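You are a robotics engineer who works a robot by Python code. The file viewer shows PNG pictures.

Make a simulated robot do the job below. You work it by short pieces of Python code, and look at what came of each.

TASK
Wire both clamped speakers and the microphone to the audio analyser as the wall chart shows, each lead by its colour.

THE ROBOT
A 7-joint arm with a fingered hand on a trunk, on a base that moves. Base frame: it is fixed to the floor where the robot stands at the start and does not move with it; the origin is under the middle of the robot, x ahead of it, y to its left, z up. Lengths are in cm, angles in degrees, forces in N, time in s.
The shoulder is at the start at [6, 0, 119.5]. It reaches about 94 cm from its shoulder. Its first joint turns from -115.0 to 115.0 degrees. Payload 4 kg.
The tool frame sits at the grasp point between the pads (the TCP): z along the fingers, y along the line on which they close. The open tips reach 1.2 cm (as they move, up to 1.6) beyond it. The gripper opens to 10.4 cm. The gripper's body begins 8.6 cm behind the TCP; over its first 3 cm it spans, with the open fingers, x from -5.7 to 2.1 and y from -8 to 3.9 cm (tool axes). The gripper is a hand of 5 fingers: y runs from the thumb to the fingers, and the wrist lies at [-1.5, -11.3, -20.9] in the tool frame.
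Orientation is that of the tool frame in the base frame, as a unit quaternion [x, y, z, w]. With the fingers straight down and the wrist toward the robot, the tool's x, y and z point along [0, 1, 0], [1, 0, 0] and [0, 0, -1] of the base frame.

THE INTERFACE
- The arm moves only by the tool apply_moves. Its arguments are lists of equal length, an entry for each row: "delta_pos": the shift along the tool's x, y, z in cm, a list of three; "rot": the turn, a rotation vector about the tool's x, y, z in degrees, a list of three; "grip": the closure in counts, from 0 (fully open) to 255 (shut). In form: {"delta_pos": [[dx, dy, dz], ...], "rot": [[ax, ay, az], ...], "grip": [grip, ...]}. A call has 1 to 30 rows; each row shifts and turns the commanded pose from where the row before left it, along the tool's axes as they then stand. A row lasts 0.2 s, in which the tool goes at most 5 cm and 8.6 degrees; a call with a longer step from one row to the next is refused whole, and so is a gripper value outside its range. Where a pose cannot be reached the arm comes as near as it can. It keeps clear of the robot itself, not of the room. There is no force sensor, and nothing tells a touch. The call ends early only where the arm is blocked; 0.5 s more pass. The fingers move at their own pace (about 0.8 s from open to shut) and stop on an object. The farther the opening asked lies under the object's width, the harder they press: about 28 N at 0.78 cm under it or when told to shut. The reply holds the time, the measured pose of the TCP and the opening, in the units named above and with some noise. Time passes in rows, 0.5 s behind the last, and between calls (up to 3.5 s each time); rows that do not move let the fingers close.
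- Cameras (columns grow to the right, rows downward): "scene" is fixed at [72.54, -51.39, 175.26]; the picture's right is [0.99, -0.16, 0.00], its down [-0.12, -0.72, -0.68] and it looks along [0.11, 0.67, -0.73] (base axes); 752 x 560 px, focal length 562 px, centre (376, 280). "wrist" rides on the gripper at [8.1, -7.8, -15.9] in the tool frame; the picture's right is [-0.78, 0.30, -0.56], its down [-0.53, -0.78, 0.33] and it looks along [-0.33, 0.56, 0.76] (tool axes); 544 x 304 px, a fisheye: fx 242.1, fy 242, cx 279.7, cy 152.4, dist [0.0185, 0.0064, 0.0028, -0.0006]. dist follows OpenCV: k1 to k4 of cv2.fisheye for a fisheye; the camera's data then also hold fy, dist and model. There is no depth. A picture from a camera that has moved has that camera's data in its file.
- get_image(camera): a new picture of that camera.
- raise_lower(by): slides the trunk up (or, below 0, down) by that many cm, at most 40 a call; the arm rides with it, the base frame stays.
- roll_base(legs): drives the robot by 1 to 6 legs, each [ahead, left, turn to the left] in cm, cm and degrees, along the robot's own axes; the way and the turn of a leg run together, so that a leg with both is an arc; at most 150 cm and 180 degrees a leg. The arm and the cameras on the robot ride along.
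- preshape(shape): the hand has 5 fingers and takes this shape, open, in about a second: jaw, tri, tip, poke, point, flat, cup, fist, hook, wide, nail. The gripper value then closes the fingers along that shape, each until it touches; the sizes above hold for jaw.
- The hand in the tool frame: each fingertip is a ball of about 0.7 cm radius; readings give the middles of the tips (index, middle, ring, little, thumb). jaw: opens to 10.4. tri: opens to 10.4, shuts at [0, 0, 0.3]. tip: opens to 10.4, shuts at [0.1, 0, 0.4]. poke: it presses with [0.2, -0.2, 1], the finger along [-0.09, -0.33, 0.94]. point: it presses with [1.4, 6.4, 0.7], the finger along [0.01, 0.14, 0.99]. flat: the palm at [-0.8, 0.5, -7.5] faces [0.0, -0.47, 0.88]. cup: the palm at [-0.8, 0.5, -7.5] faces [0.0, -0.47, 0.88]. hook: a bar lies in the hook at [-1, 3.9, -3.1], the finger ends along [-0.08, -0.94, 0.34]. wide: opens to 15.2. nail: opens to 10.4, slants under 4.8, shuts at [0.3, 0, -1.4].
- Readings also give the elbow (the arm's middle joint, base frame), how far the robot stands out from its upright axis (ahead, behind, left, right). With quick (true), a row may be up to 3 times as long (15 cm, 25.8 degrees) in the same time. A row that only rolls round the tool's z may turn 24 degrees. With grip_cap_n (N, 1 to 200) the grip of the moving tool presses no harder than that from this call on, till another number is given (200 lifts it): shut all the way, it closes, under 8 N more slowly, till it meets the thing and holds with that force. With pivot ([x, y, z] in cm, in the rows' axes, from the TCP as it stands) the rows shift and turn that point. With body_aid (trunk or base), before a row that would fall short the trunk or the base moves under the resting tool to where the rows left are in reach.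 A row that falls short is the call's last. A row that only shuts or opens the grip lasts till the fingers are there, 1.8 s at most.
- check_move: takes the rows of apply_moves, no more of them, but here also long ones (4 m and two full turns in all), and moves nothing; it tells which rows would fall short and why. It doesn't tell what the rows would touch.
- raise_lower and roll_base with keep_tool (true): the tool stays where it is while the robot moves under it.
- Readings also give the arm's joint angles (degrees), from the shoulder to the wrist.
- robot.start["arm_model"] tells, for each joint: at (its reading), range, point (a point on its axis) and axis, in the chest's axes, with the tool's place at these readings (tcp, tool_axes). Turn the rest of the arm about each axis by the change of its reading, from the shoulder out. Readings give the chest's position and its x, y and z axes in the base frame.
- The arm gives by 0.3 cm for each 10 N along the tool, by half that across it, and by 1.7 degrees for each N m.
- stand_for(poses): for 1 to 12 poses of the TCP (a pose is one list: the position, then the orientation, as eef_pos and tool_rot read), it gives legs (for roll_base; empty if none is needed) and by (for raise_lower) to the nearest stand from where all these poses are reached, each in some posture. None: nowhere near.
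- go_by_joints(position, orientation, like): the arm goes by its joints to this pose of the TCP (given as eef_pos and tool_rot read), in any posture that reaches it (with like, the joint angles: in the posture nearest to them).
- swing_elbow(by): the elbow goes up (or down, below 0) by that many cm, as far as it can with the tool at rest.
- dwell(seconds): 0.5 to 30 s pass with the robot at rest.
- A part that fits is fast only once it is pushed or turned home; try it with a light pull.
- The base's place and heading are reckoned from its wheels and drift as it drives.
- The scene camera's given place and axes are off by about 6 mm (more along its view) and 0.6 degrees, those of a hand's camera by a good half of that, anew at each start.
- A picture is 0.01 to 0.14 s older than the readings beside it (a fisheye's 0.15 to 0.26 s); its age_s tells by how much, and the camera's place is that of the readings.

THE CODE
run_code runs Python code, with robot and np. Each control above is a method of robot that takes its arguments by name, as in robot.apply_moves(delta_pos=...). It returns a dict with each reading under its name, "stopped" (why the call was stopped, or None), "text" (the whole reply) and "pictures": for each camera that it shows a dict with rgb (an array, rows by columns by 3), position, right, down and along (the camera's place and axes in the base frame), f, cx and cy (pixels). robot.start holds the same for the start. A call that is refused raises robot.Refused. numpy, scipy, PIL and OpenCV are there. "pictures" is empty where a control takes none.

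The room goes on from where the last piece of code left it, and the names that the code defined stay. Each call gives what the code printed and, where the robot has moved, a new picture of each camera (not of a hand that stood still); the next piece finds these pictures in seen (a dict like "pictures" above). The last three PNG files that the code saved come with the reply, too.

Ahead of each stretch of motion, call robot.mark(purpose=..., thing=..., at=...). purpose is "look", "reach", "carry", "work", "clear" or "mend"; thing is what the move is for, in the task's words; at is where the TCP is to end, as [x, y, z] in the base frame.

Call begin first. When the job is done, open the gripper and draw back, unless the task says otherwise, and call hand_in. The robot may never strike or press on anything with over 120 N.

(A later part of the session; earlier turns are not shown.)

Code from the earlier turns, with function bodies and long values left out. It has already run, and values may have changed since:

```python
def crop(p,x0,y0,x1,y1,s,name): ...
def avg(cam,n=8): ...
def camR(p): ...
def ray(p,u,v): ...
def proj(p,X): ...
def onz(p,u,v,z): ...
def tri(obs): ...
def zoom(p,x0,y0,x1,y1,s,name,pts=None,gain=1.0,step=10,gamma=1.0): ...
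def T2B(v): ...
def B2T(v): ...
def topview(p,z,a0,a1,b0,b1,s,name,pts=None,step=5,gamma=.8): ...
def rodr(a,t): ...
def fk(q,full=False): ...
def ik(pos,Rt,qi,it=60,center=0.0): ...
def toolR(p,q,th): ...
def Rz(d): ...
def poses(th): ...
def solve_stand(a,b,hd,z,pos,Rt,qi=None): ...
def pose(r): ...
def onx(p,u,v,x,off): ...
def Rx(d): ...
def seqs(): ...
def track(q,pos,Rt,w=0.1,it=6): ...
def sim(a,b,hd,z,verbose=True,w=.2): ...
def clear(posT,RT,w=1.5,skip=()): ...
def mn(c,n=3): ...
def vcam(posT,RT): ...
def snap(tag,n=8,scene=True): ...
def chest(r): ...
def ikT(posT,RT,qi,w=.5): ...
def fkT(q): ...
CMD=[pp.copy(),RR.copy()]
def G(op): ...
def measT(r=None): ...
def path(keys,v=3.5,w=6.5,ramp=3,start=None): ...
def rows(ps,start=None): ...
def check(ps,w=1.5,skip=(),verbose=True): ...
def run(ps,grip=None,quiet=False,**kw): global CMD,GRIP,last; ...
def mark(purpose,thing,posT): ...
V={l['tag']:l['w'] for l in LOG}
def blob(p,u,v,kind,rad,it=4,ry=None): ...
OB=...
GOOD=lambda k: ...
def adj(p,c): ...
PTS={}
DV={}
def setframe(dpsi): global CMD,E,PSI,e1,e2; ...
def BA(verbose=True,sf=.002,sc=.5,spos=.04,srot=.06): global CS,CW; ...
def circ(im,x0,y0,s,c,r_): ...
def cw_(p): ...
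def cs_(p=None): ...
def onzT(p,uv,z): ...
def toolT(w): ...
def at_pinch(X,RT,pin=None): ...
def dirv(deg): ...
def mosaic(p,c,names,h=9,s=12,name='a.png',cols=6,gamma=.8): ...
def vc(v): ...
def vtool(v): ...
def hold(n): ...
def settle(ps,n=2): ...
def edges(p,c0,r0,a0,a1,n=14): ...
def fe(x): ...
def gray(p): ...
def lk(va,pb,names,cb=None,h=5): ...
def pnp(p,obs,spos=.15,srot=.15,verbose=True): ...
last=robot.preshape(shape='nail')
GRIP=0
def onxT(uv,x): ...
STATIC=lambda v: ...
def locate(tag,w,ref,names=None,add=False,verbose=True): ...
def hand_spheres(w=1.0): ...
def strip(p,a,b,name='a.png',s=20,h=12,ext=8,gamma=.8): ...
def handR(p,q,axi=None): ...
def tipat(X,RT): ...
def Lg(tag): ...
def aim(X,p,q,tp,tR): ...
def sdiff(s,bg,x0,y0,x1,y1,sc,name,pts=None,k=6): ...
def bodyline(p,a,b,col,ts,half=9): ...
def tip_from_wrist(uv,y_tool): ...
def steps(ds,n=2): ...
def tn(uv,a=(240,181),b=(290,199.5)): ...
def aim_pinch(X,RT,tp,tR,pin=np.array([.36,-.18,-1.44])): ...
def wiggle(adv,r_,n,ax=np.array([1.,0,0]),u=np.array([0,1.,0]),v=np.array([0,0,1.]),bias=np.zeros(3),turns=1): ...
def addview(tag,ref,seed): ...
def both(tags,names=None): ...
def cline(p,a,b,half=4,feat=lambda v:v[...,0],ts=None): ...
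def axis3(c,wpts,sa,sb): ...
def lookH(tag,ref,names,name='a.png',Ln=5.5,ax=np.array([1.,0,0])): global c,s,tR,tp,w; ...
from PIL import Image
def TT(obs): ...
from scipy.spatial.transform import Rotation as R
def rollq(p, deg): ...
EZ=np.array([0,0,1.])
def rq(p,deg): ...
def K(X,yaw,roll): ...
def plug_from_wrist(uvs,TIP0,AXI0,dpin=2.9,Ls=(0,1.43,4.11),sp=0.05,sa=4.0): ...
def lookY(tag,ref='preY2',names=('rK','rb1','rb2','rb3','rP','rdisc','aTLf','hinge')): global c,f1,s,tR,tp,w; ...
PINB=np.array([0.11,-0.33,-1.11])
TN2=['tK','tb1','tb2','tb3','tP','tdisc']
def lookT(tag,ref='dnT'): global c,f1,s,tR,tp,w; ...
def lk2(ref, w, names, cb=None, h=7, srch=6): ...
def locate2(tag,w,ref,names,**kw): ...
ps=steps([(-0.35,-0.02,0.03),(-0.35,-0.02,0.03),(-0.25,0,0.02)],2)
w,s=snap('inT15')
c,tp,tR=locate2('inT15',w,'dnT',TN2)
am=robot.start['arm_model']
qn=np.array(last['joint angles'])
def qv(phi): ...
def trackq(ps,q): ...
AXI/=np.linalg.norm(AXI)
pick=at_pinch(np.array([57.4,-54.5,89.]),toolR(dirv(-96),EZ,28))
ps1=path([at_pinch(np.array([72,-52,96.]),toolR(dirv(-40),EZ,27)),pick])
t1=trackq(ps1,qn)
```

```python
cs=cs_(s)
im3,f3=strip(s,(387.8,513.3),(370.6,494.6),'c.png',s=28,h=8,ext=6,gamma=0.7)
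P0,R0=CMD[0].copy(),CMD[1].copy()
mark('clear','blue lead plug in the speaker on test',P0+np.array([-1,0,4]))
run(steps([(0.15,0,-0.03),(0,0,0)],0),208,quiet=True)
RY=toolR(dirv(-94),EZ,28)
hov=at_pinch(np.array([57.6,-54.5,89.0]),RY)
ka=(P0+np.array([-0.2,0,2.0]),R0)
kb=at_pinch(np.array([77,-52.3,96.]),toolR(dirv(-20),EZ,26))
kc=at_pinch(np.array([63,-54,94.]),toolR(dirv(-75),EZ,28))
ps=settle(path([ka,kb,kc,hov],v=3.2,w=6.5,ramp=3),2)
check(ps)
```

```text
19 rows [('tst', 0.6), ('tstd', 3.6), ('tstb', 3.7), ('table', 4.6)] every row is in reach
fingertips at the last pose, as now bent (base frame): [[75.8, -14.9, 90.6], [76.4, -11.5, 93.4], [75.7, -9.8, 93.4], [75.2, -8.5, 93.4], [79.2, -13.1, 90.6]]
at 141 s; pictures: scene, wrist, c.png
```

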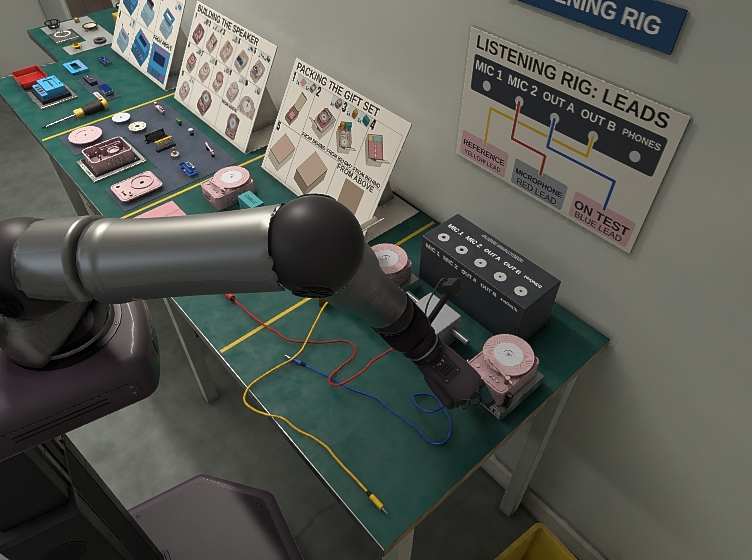

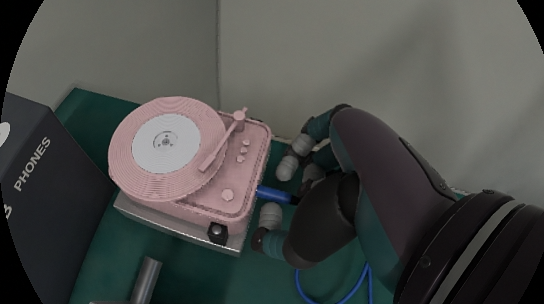

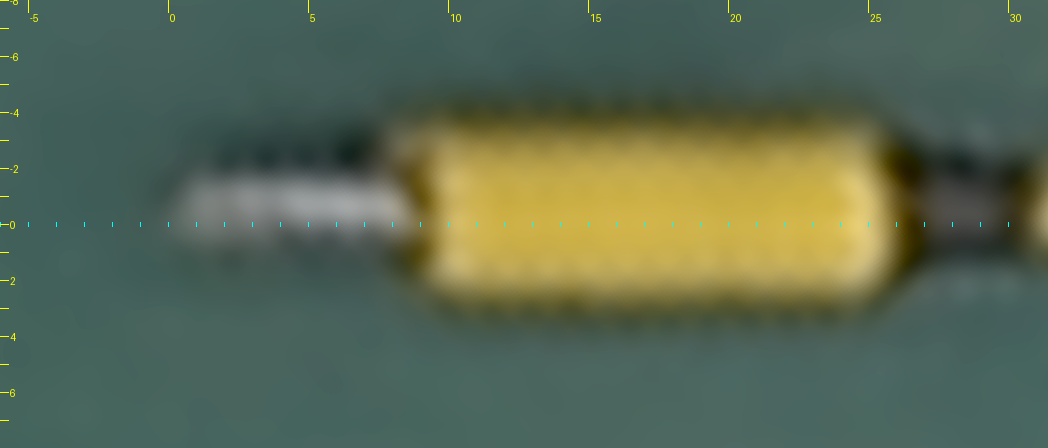

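```python
PTS['Y1t']=onzT(cs,f3(-0.1,-0.55),85.79); PTS['Y1f']=onzT(cs,f3(8.7,-0.5),85.79); PTS['Y1r']=onzT(cs,f3(24.8,-0.4),85.79)
print(PTS['Y1t'],PTS['Y1f'],PTS['Y1r'])
mark('reach','yellow lead, free plug',ps[-1][0])
run(ps,208)
w,s=snap('hovY1')
cw=cw_(w)
im=mosaic(w,cw,['Y1t','Y1f','Y1r','tFR'],h=12,s=12,name='a.png',cols=4)
zoom(s,340,450,430,530,10,'b.png',gamma=0.75)
```

```text
[ 57.33 -57.48  85.79] [ 57.31 -56.1   85.79] [ 57.28 -53.52  85.79]
t 144.7 at [ 57.44 -54.5   89.18] err [-0.08 -0.18 -0.04] [-0.07 -0.06  0.  ] open 1.93 tips [0.33, 1.66, -1.42] [0.2, -1.63, -1.49] q [48.8, 79.6, 34.9, 93.3, 98.5, -80.4, 37.7] trunk [34.25, -2.51, 129.31]
at 145 s; pictures: scene, wrist, a.png, b.png
```

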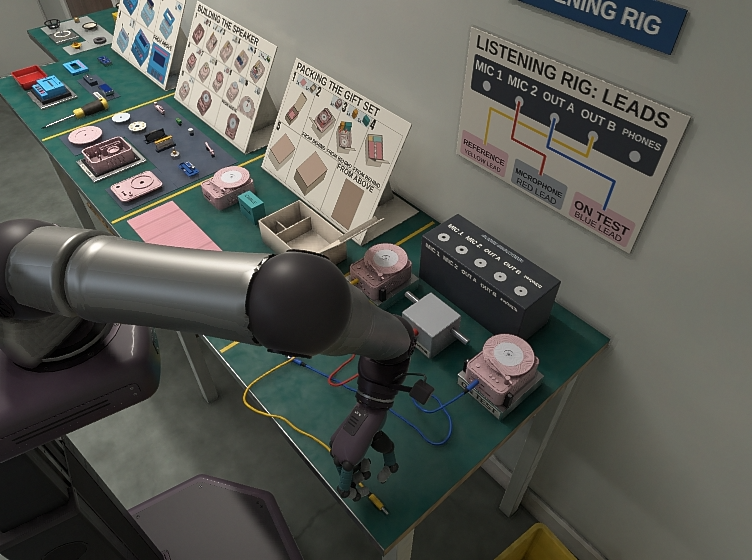

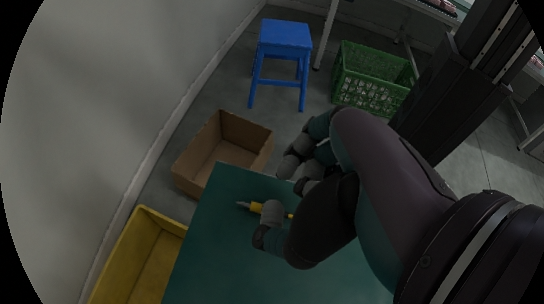

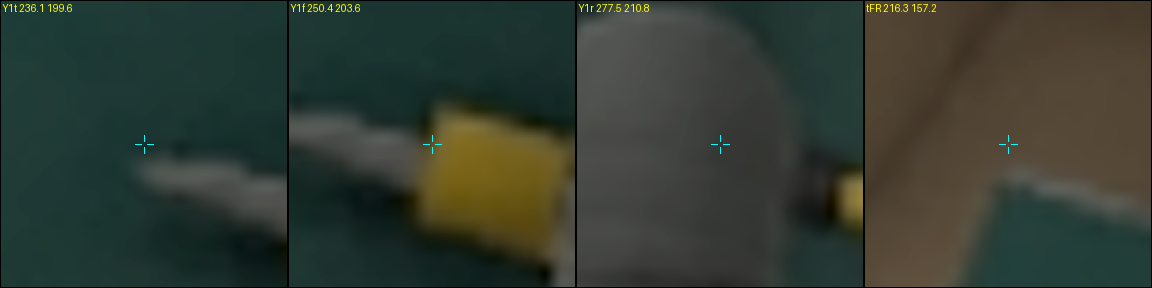

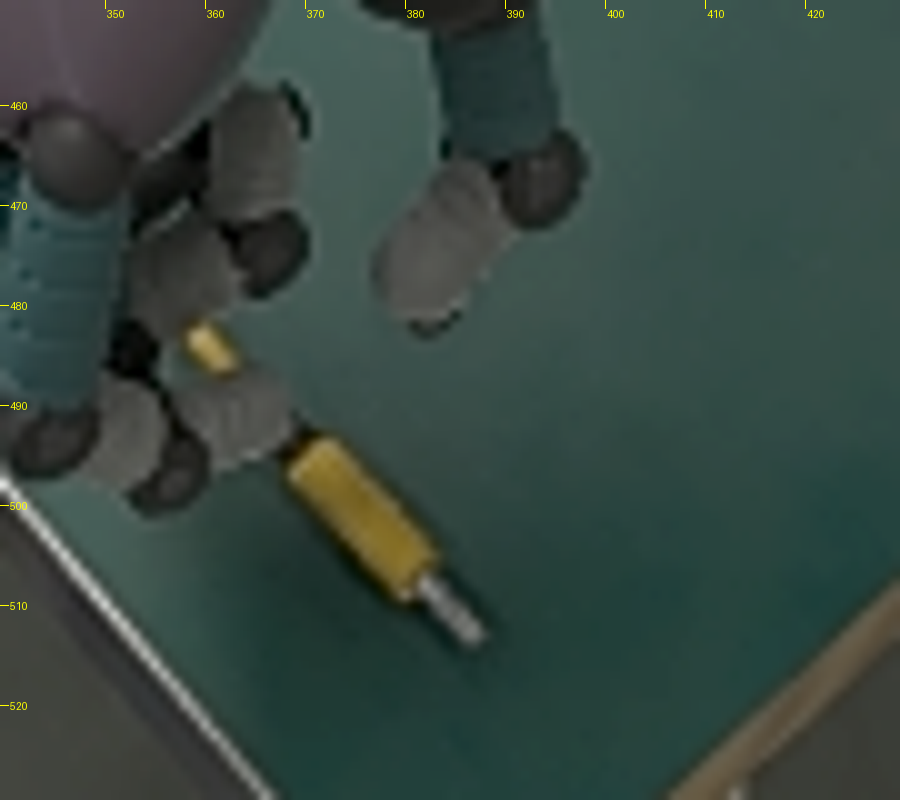

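```python
off={'Y1t':(-0.7,2.2),'Y1f':(-0.7,1.6),'tFR':(-0.8,2.7)}
ob={n:tuple(proj(cw,T2B(PTS[n]))+np.array(o)) for n,o in off.items()}
V['hovY1']=w; OB['hovY1']=ob; DV['hovY1']=pnp(w,ob)
c=vc('hovY1'); tp,tR=vtool('hovY1'); print('tool-CMD',tp-CMD[0])
ft=np.array(last['fingertips'])[[0,4]]
cs=cs_(s)
for f_ in ft: print(tp+tR@f_, proj(cs,T2B(tp+tR@f_)))
k=aim_pinch(np.array([57.17,-54.5,85.68]),CMD[1].copy(),tp,tR,pin=ft.mean(0)); print(k[0])
up=(k[0]+np.array([0,0,1.6]),k[1])
ps=settle(path([up,k],v=1.2,w=4,ramp=2),2)
mark('reach','yellow lead, free plug',k[0])
run(ps,GRIP)
w,s=snap('dnY1')
zoom(w,200,120,360,260,6,'a.png',gamma=0.75)
zoom(s,330,450,420,530,10,'b.png',gamma=0.75)
```

```text
pnp 3 rms 0.31 [ 0.07 -0.18 -0.08  0.09  0.04  0.07] []
tool-CMD [-0.32 -0.19  0.16]
[ 55.57 -54.02  90.79] [364.12 491.55]
[ 58.86 -54.1   90.79] [380.58 478.21]
[ 57.47 -54.75  84.11]
t 146.9 at [ 57.41 -54.7   84.4 ] err [-0.06  0.06  0.29] [-0.31  0.11  0.02] open 2.02 tips [0.33, 1.66, -1.42] [0.25, -1.68, -1.57] q [46.9, 86.3, 32.2, 87.3, 96.2, -77.9, 37.8] trunk [34.16, -2.41, 129.18]
at 147 s; pictures: scene, wrist, a.png, b.png
```

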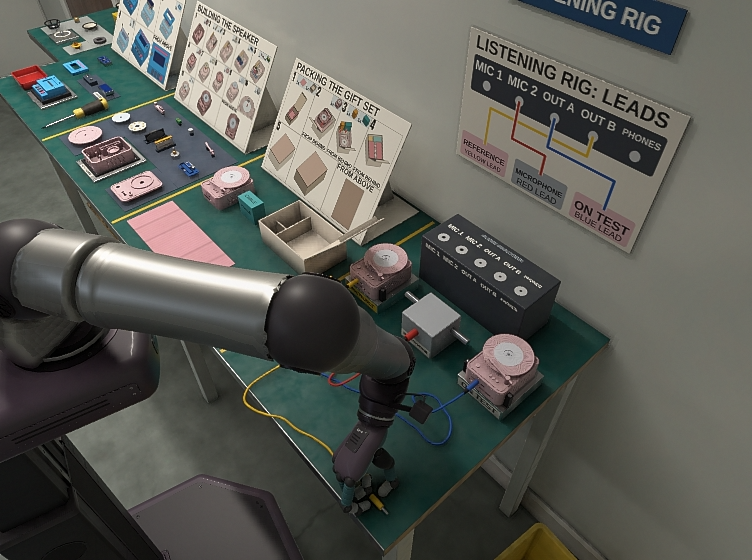

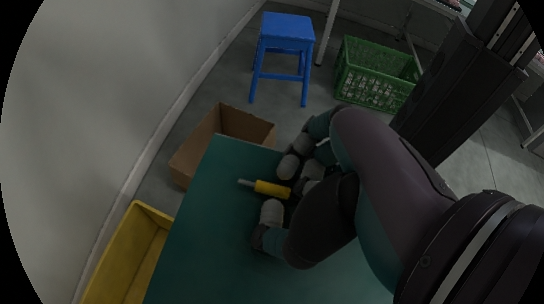

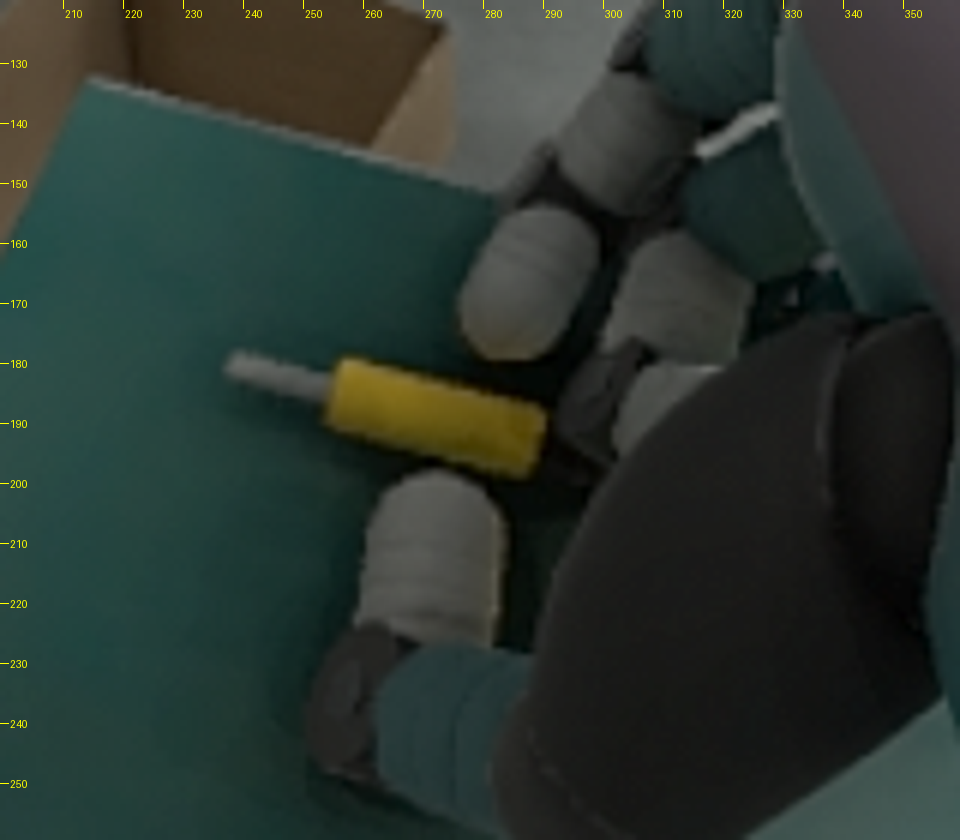

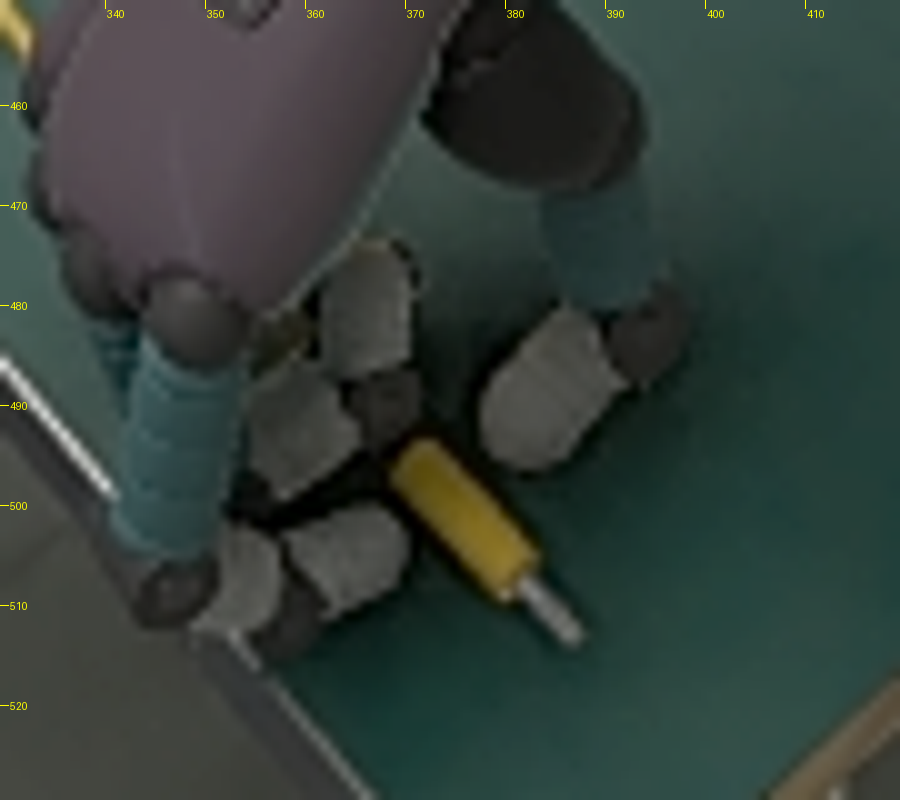

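```python
run(hold(1),255,grip_cap_n=7,quiet=True)
run(steps([(0,0,0.1)],2),255)
w,s=snap('grY1')
zoom(w,200,120,360,260,6,'a.png',gamma=0.75)
```

```text
t 148.9 at [ 57.41 -54.73  84.42] err [-0.07  0.03  0.21] [-0.16  0.06  0.03] open 0.47 tips [0.49, 0.77, -1.43] [0.26, -1.22, -1.62] q [47.0, 86.2, 32.2, 87.4, 96.2, -77.8, 37.9] trunk [34.16, -2.48, 129.23]
at 149 s; pictures: scene, wrist, a.png
```

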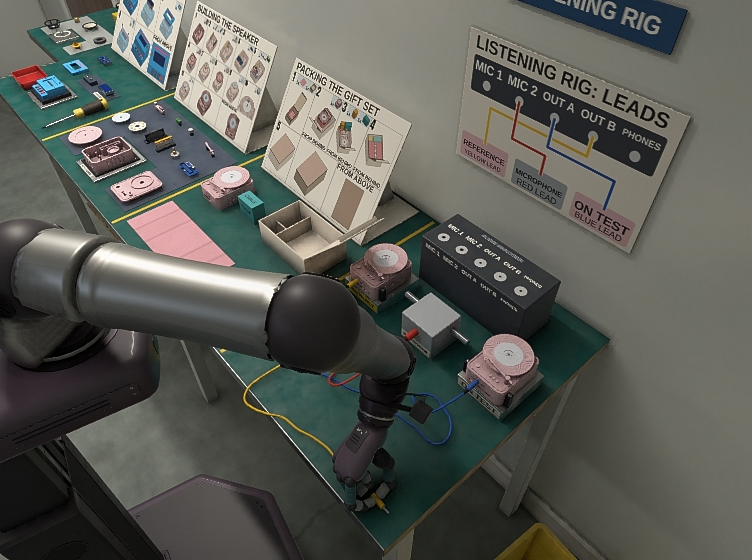

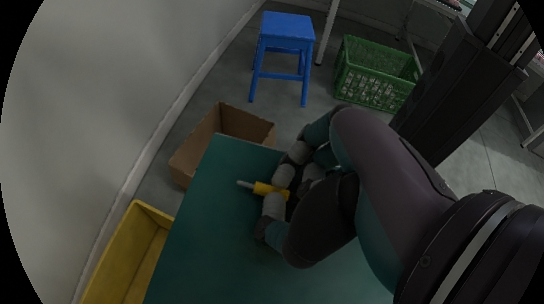

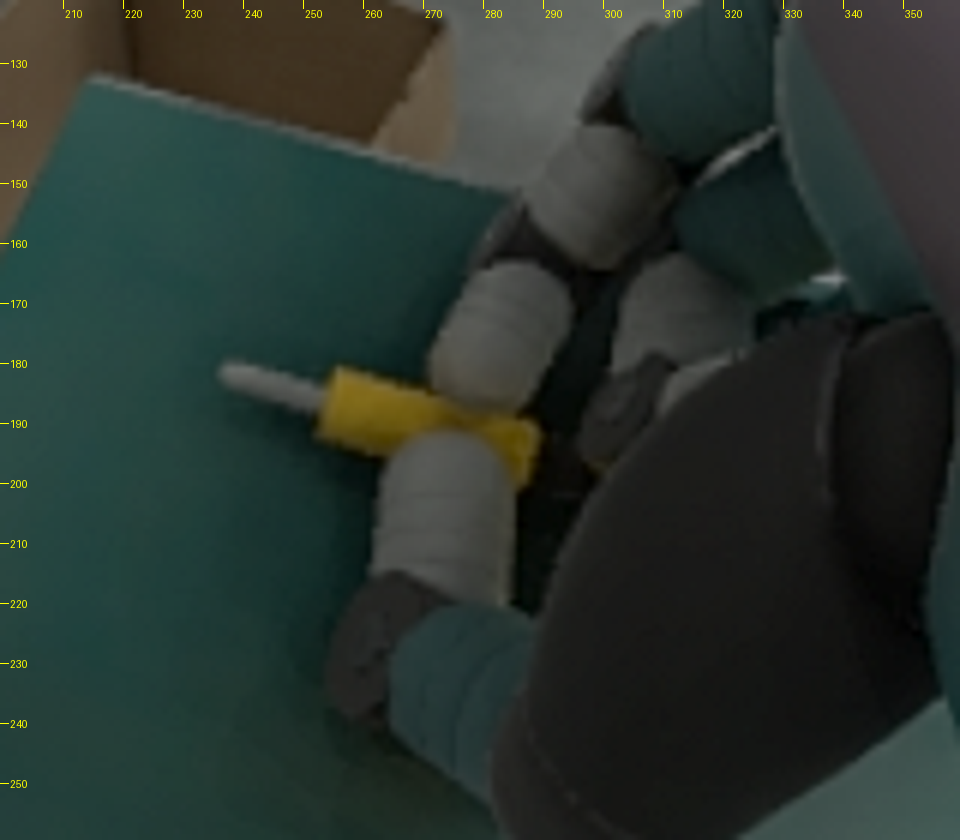

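```python
ps=steps([(0,0,0.5),(0,0,0.8),(0,0,0.8),(0,0,0.8),(0,0,0.8)],1)
mark('carry','yellow lead, free plug, to OUT B',ps[-1][0])
run(ps,255,grip_cap_n=7)
w,s=snap('liftY1')
im1,f1=strip(w,(238,186.7),(291.5,199.5),'a.png',s=16,h=14,ext=10,gamma=0.7)
zoom(s,340,455,410,520,14,'b.png',gamma=0.75,step=5)
```

```text
t 150.5 at [ 57.32 -54.73  87.8 ] err [-0.15  0.02 -0.11] [-0.04  0.12  0.07] open 0.42 tips [0.49, 0.77, -1.43] [0.28, -1.21, -1.47] q [48.8, 82.4, 34.4, 91.2, 96.7, -79.8, 37.7] trunk [34.29, -2.51, 129.67]
at 151 s; pictures: scene, wrist, a.png, b.png
```

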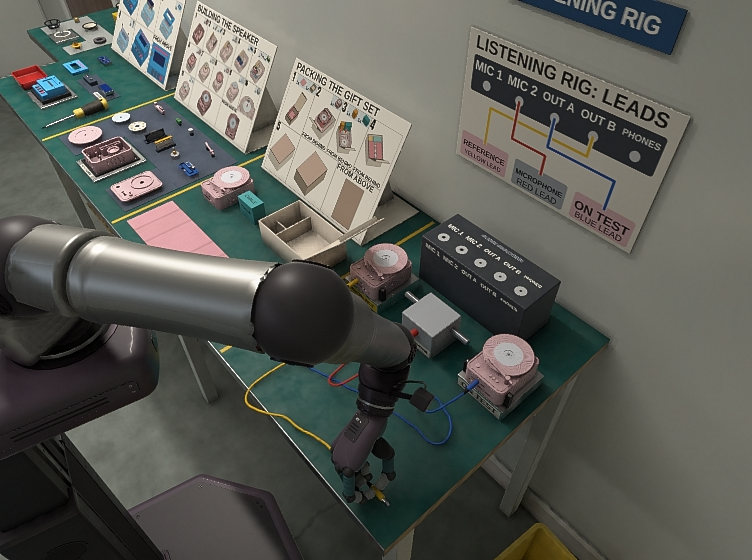

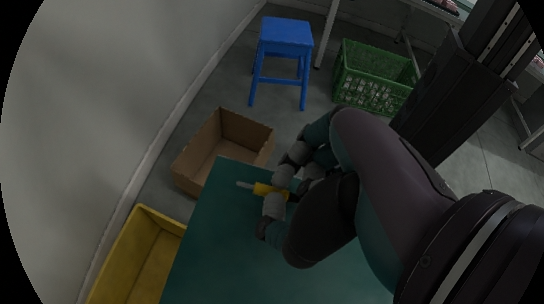

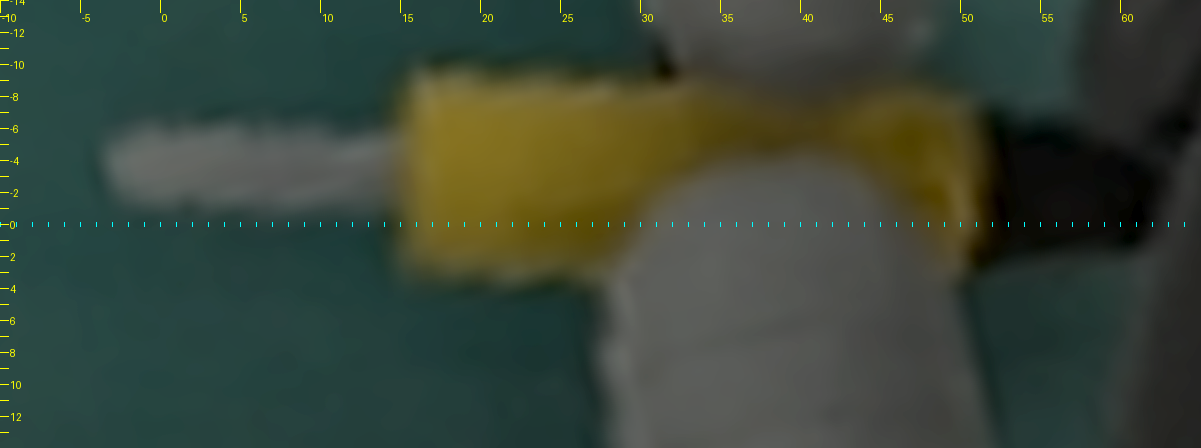

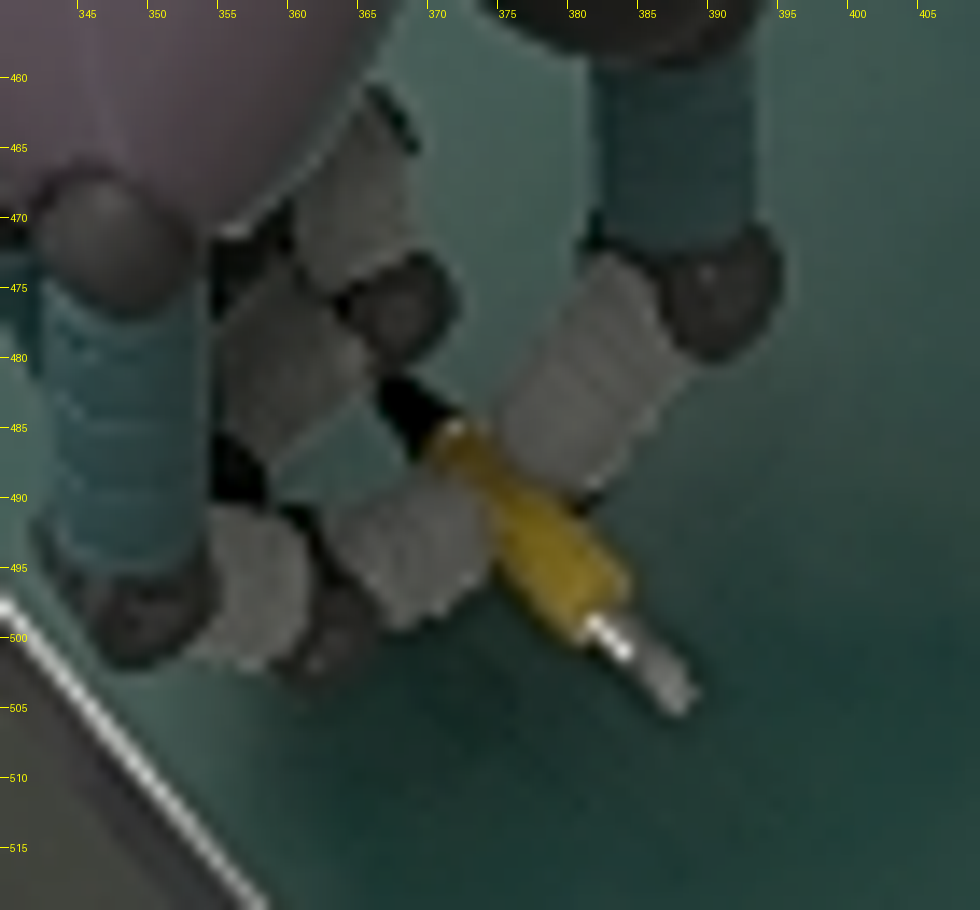

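```python
V['liftY1']=w
ob=lk2('hovY1',w,['tFR']); print(ob)
x0=DV['hovY1'].copy(); DV['liftY1']=x0
c=vc('liftY1'); print(proj(c,T2B(PTS['tFR'])))
DV['liftY1']=pnp(w,ob); c=vc('liftY1'); tp,tR=vtool('liftY1')
cs=cs_(s)
wp=[f1(-3.6,-3.8),f1(15.2,-3.1),f1(51.2,-2.4)]
P3=np.array(axis3(c,wp,(388.3,504.6),(368.3,483.4))); print(P3,np.linalg.norm(P3[0]-P3[2]))
T1=tR.T@(P3[0]-tp); A1=tR.T@(P3[0]-P3[2]); A1/=np.linalg.norm(A1); print(T1,A1)
r_=plug_from_wrist(wp,np.array([2.95,-0.4,0.3]),np.array([0.88,-0.06,0.47]),dpin=3.2,sp=0.08); print(r_)
TIP=0.5*(T1+r_[0]); AXI=A1+r_[1]; AXI/=np.linalg.norm(AXI); print(TIP,AXI)
def slerpR(Ra,Rb,t):
    a=R.from_matrix(Ra); b=R.from_matrix(Rb)
    return (a*R.from_rotvec(t*(a.inv()*b).as_rotvec())).as_matrix()
S4=PTS['S4']
RTf=handR(-EZ,qv(12))
Ra=handR(dirv(-5),EZ)
keys=[tipat(np.array([60,-55.,93.5]),handR(dirv(-75),EZ)),
      tipat(np.array([68,-51,100.]),handR(dirv(-35),EZ)),
      tipat(np.array([78,-47,103.5]),slerpR(Ra,RTf,0.12)),
      tipat(np.array([90,-44,105.]),slerpR(Ra,RTf,0.55)),
      tipat(np.array([98.5,-42,103.]),slerpR(Ra,RTf,0.93)),
      tipat(S4+np.array([0,0,2.6]),RTf)]
ps=settle(path(keys,v=2.6,w=6.0,ramp=3),2)
check(ps)
check(ps+[tipat(S4+np.array([0,0,-1.6]),RTf)])
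Q=np.array([x[0] for x in trackq(ps,np.array(last['joint angles']))]); print(np.round(Q[::5]))
```

```text
{'tFR': (np.float64(216.7315493858545), np.float64(154.90488176871295))}
[216.31 151.31]
pnp 1 rms 0.1 [ 0.02 -0.51  0.01  0.11  0.01  0.03] []
[[ 57.4  -57.54  89.35]
 [ 57.37 -56.14  89.33]
 [ 57.31 -53.48  89.3 ]] 4.064676634757939
[ 2.98 -0.63  0.05] [ 0.89 -0.09  0.45]
(array([ 2.92, -0.53,  0.27]), array([ 0.88, -0.08,  0.47]), array([-0.03, -0.06, -0.02,  0.64,  0.17, -1.18]), array([ 0.01,  0.03,  0.09, -0.04, -0.11, -0.03]))
[ 2.95 -0.58  0.16] [ 0.88 -0.09  0.46]
40 rows [('lid', 2.7), ('table', 4.0), ('an', 5.0), ('refd', 6.7)] every row is in reach
fingertips at the last pose, as now bent (base frame): [[107.5, 20.5, 103.4], [104.5, 21.7, 106.2], [104.2, 21.4, 108.0], [104.1, 21.2, 109.3], [106.1, 19.2, 103.3]]
41 rows [('an', 0.8), ('lid', 2.7), ('refd', 2.7), ('ref', 3.8)] every row is in reach
fingertips at the last pose, as now bent (base frame): [[107.5, 20.5, 99.1], [104.5, 21.7, 102.0], [104.3, 21.3, 103.8], [104.1, 21.2, 105.0], [106.1, 19.2, 99.1]]
[[ 20.  72.   0.  93. 129. -53.  25.]
 [ 13.  59.  -0. 110. 109. -48.  27.]
 [ 10.  51.  -0. 119.  84. -44.  26.]
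 [  8.  48.  -0. 118.  67. -43.  12.]
 [  3.  49.  -0. 110.  66. -47. -15.]
 [ -1.  53.  -0. 100.  63. -51. -42.]
 [ -3.  59.  -0.  91.  54. -50. -66.]
 [ -4.  66.  -0.  80.  45. -45. -89.]]
at 151 s; pictures: scene, wrist
```

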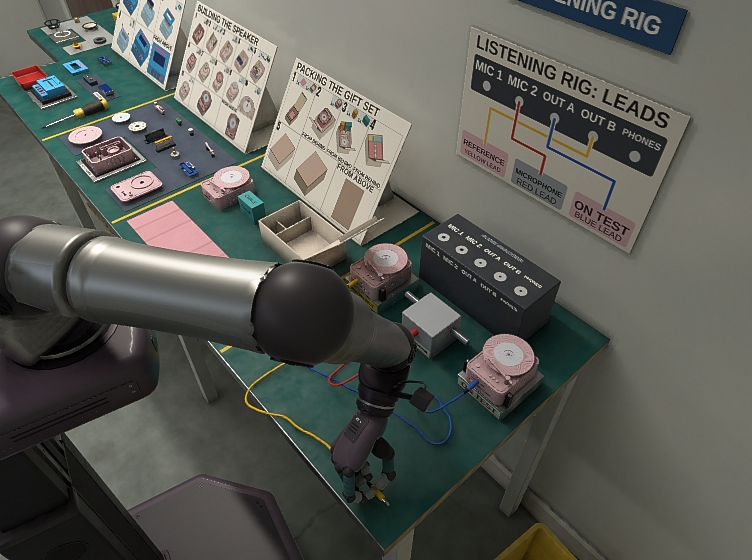

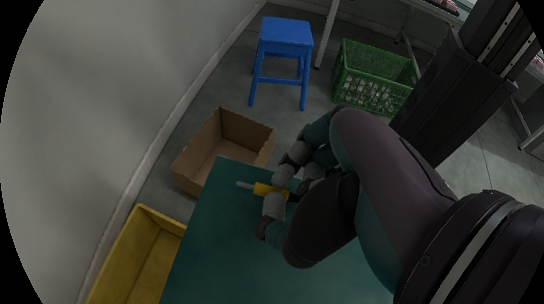

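```python
psA=path(keys[:4],v=2.8,w=6.5,ramp=3); print(len(psA))
mark('carry','yellow lead, free plug, to OUT B',keys[-1][0])
run(psA,255,grip_cap_n=11)
w,s=snap('midY1')
print(last['elbow'],B2T(np.array(last['elbow'])))
im1,f1=strip(w,(238,186.7),(291.5,199.5),'a.png',s=14,h=16,ext=12,gamma=0.7)
Image.fromarray(np.clip(s['rgb'][150:480,180:620],0,255).astype(np.uint8)).resize((1320,990),Image.LANCZOS).save('b.png')
```

```text
26
t 156.1 at [ 88.25 -46.   106.34] err [-0.04  0.06 -0.02] [ 0.24  0.14 -0.22] open 0.27 tips [0.49, 0.77, -1.43] [0.39, -0.98, -1.5] q [18.4, 57.4, 25.6, 98.8, 52.9, -64.8, -57.4] trunk [34.26, -2.43, 129.37]
[68.98, 1.69, 148.23] [ 58.9  -35.94 148.23]
at 156 s; pictures: scene, wrist, a.png, b.png
```

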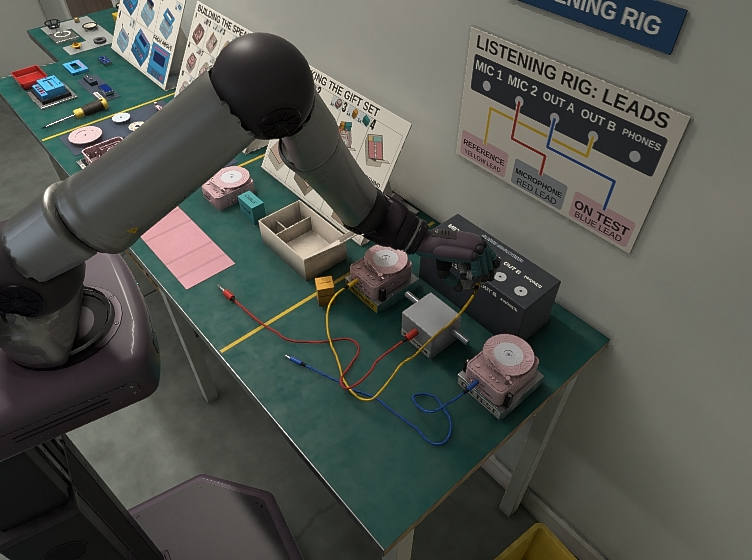

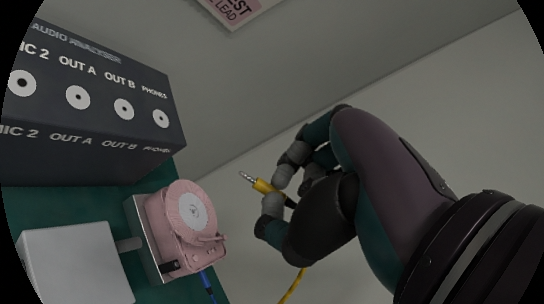

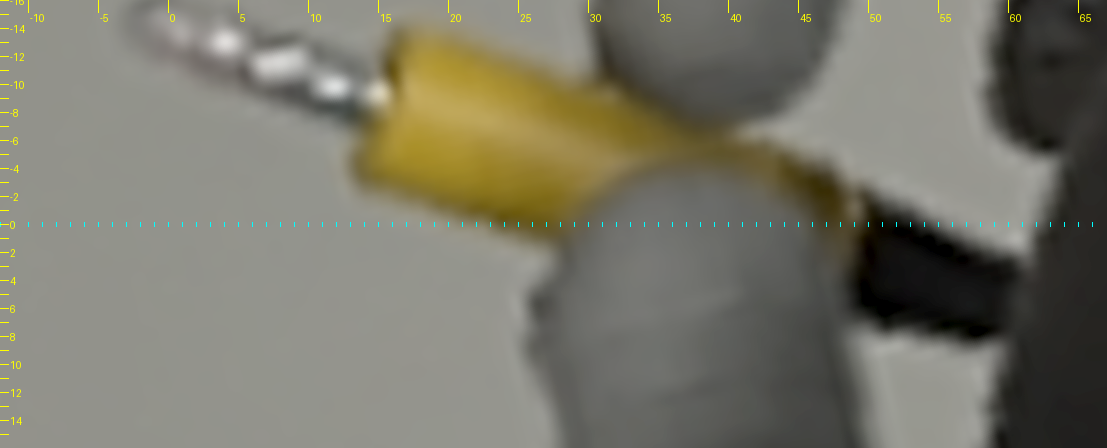

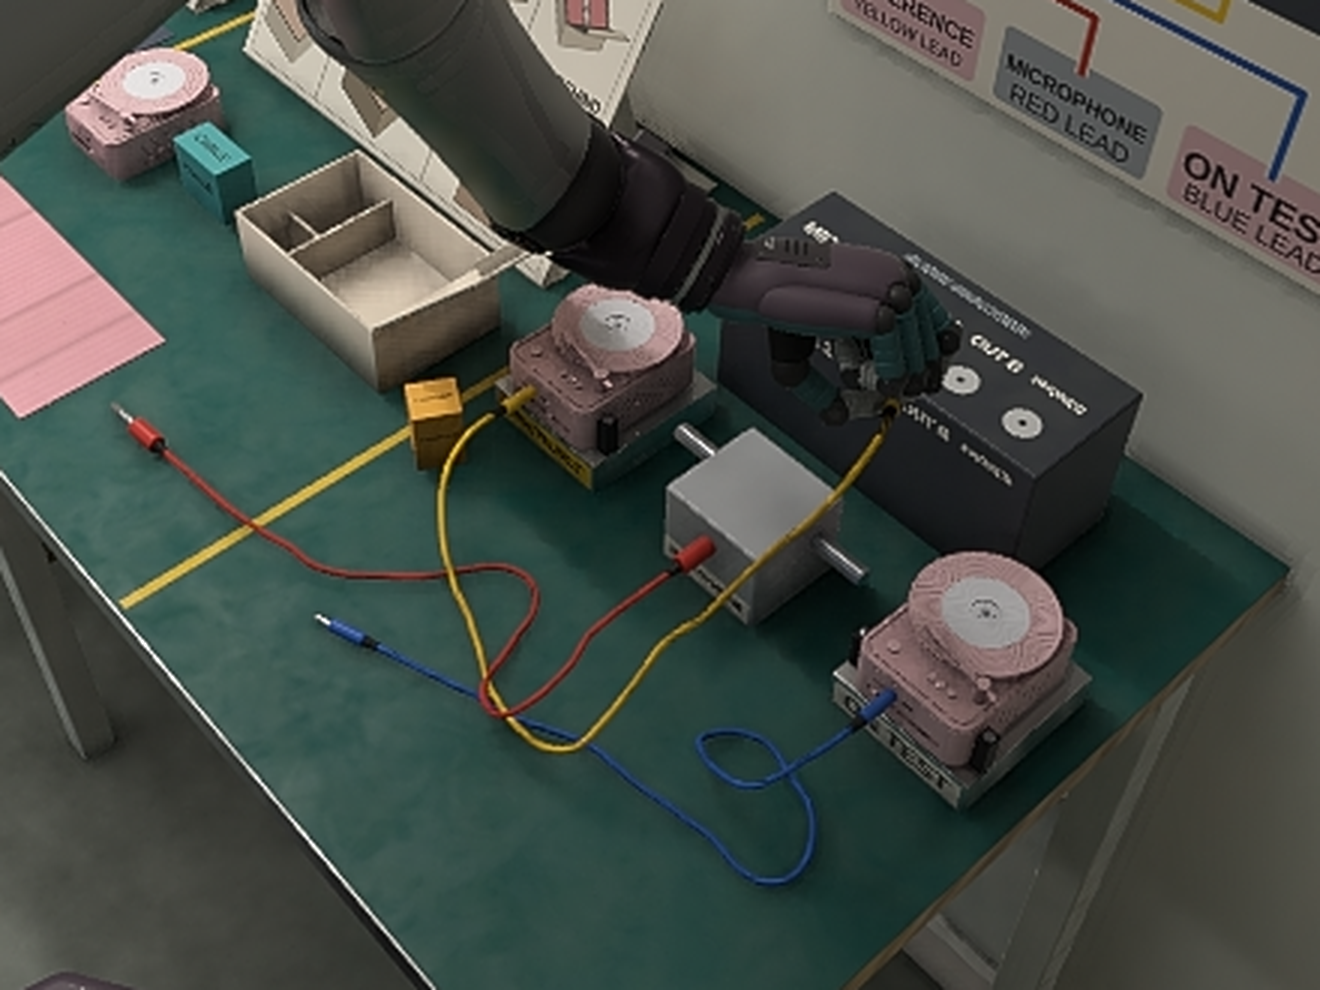

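```python
wp=[f1(-2.7,-14.6),f1(14.8,-8.6),f1(49.3,3.2)]
print(plug_from_wrist(wp,TIP,AXI,dpin=3.2,sp=0.15,sa=20))
run(hold(2),255,grip_cap_n=20)
w,s=snap('midY1b')
im1,f1=strip(w,(238,186.7),(291.5,199.5),'a.png',s=14,h=20,ext=12,gamma=0.7)
zoom(s,310,330,400,410,11,'b.png',gamma=0.75)
zoom(s,440,250,510,320,13,'c.png',gamma=0.6)
```

```text
(array([ 3.11,  0.2 , -0.06]), array([0.9 , 0.21, 0.38]), array([ 0.11, -0.17,  0.04, -7.55,  4.6 , 15.34]), array([-0.04, -0.09,  0.16,  0.19, -0.09, -0.12]))
t 157.0 at [ 88.24 -46.   106.35] err [-0.05  0.07 -0.01] [ 0.24  0.14 -0.22] open 0.27 tips [0.49, 0.77, -1.43] [0.39, -0.98, -1.5] q [18.4, 57.3, 25.6, 98.8, 52.8, -64.8, -57.3] trunk [34.25, -2.44, 129.37]
at 158 s; pictures: scene, wrist, a.png, b.png, c.png
```

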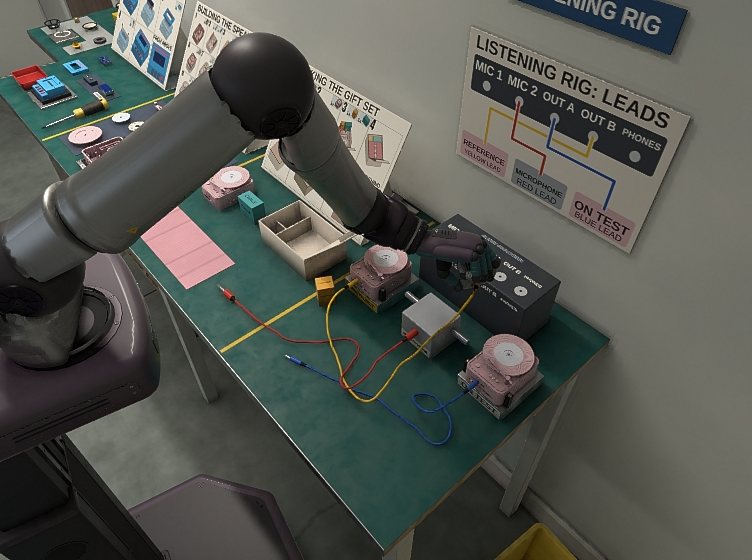

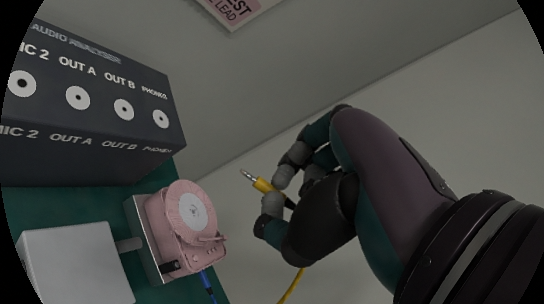

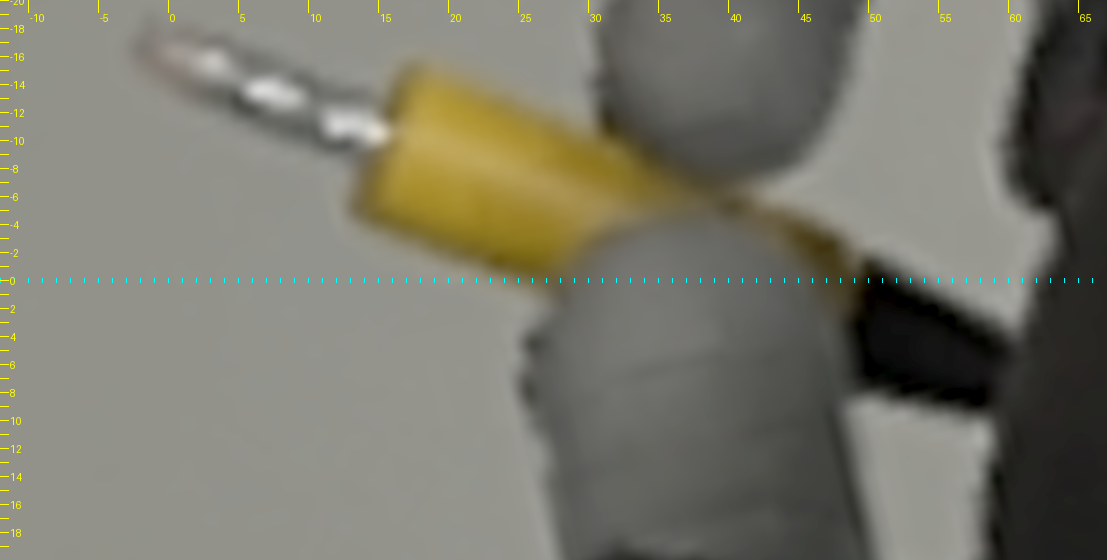

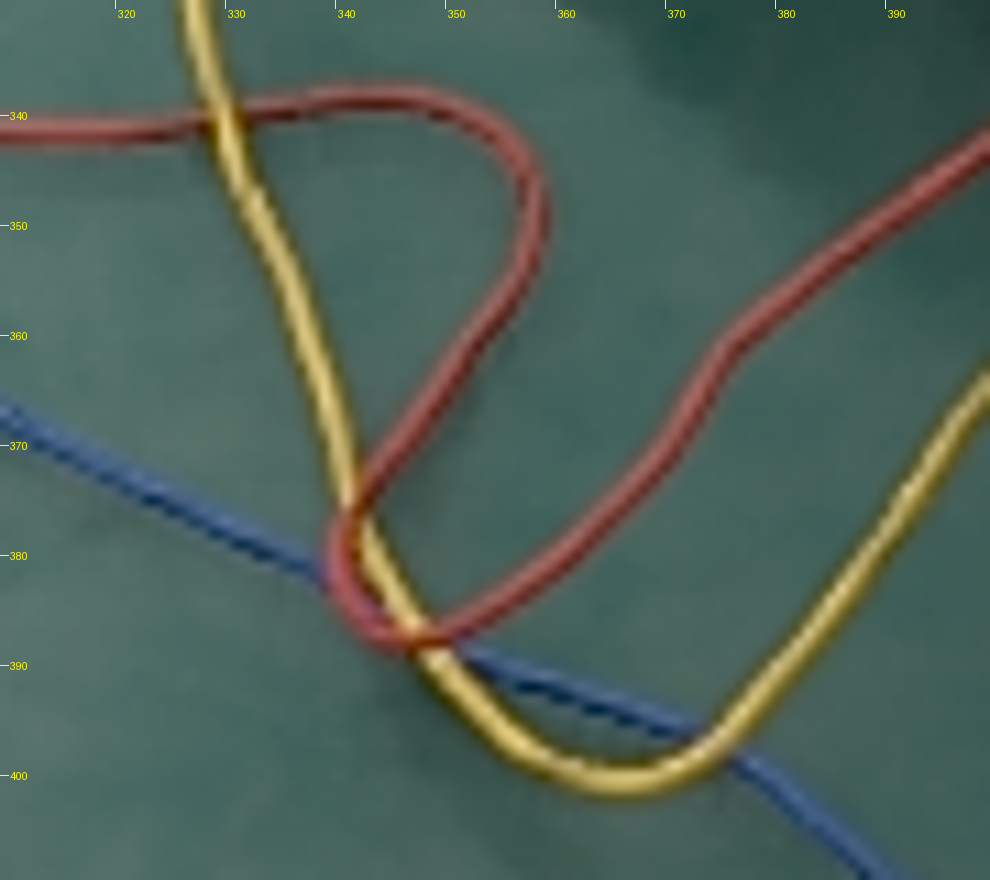

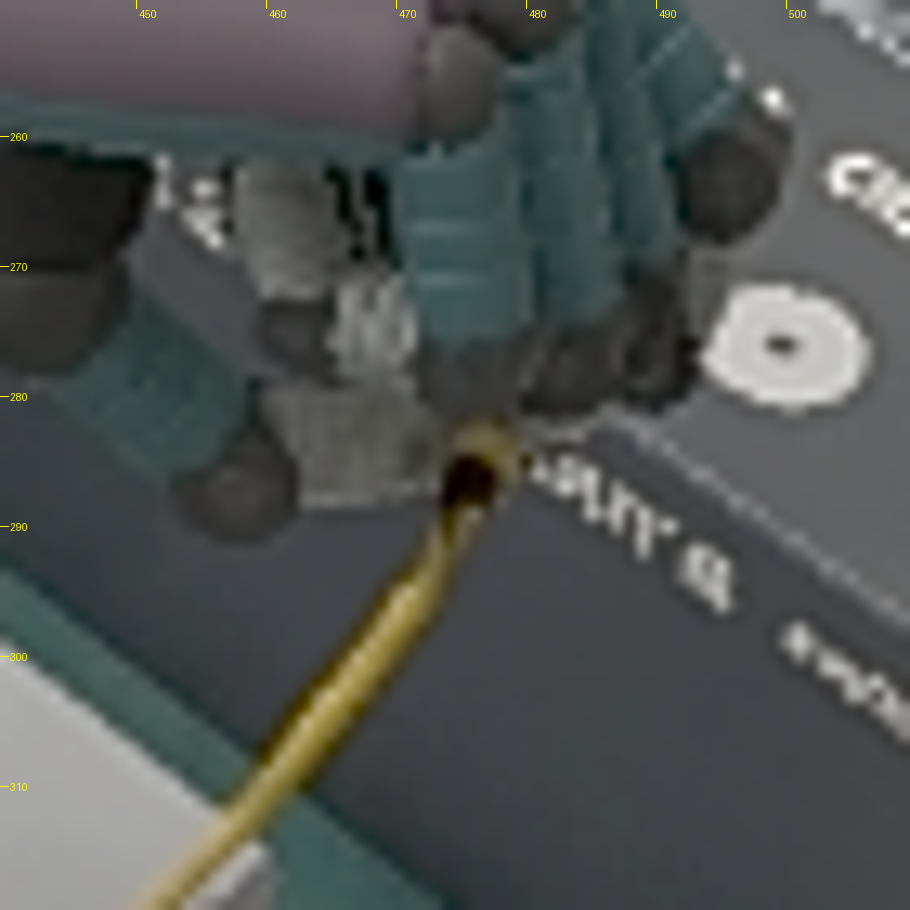

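```python
w2,_=snap('midY1c',scene=False)
im1,f1=strip(w2,(238,186.7),(291.5,199.5),'a.png',s=14,h=20,ext=12,gamma=0.7)
d=np.abs(w2['rgb'].astype(float)-w['rgb'].astype(float)).mean(2)
print(d[165:205,235:300].max(), d[165:205,235:300].mean(), d[100:140,235:300].mean())
zoom(w2,230,150,320,230,12,'b.png',gamma=0.6)
```

```text
22.0 1.5508974358974357 1.4493589743589743
at 158 s; pictures: a.png, b.png
```

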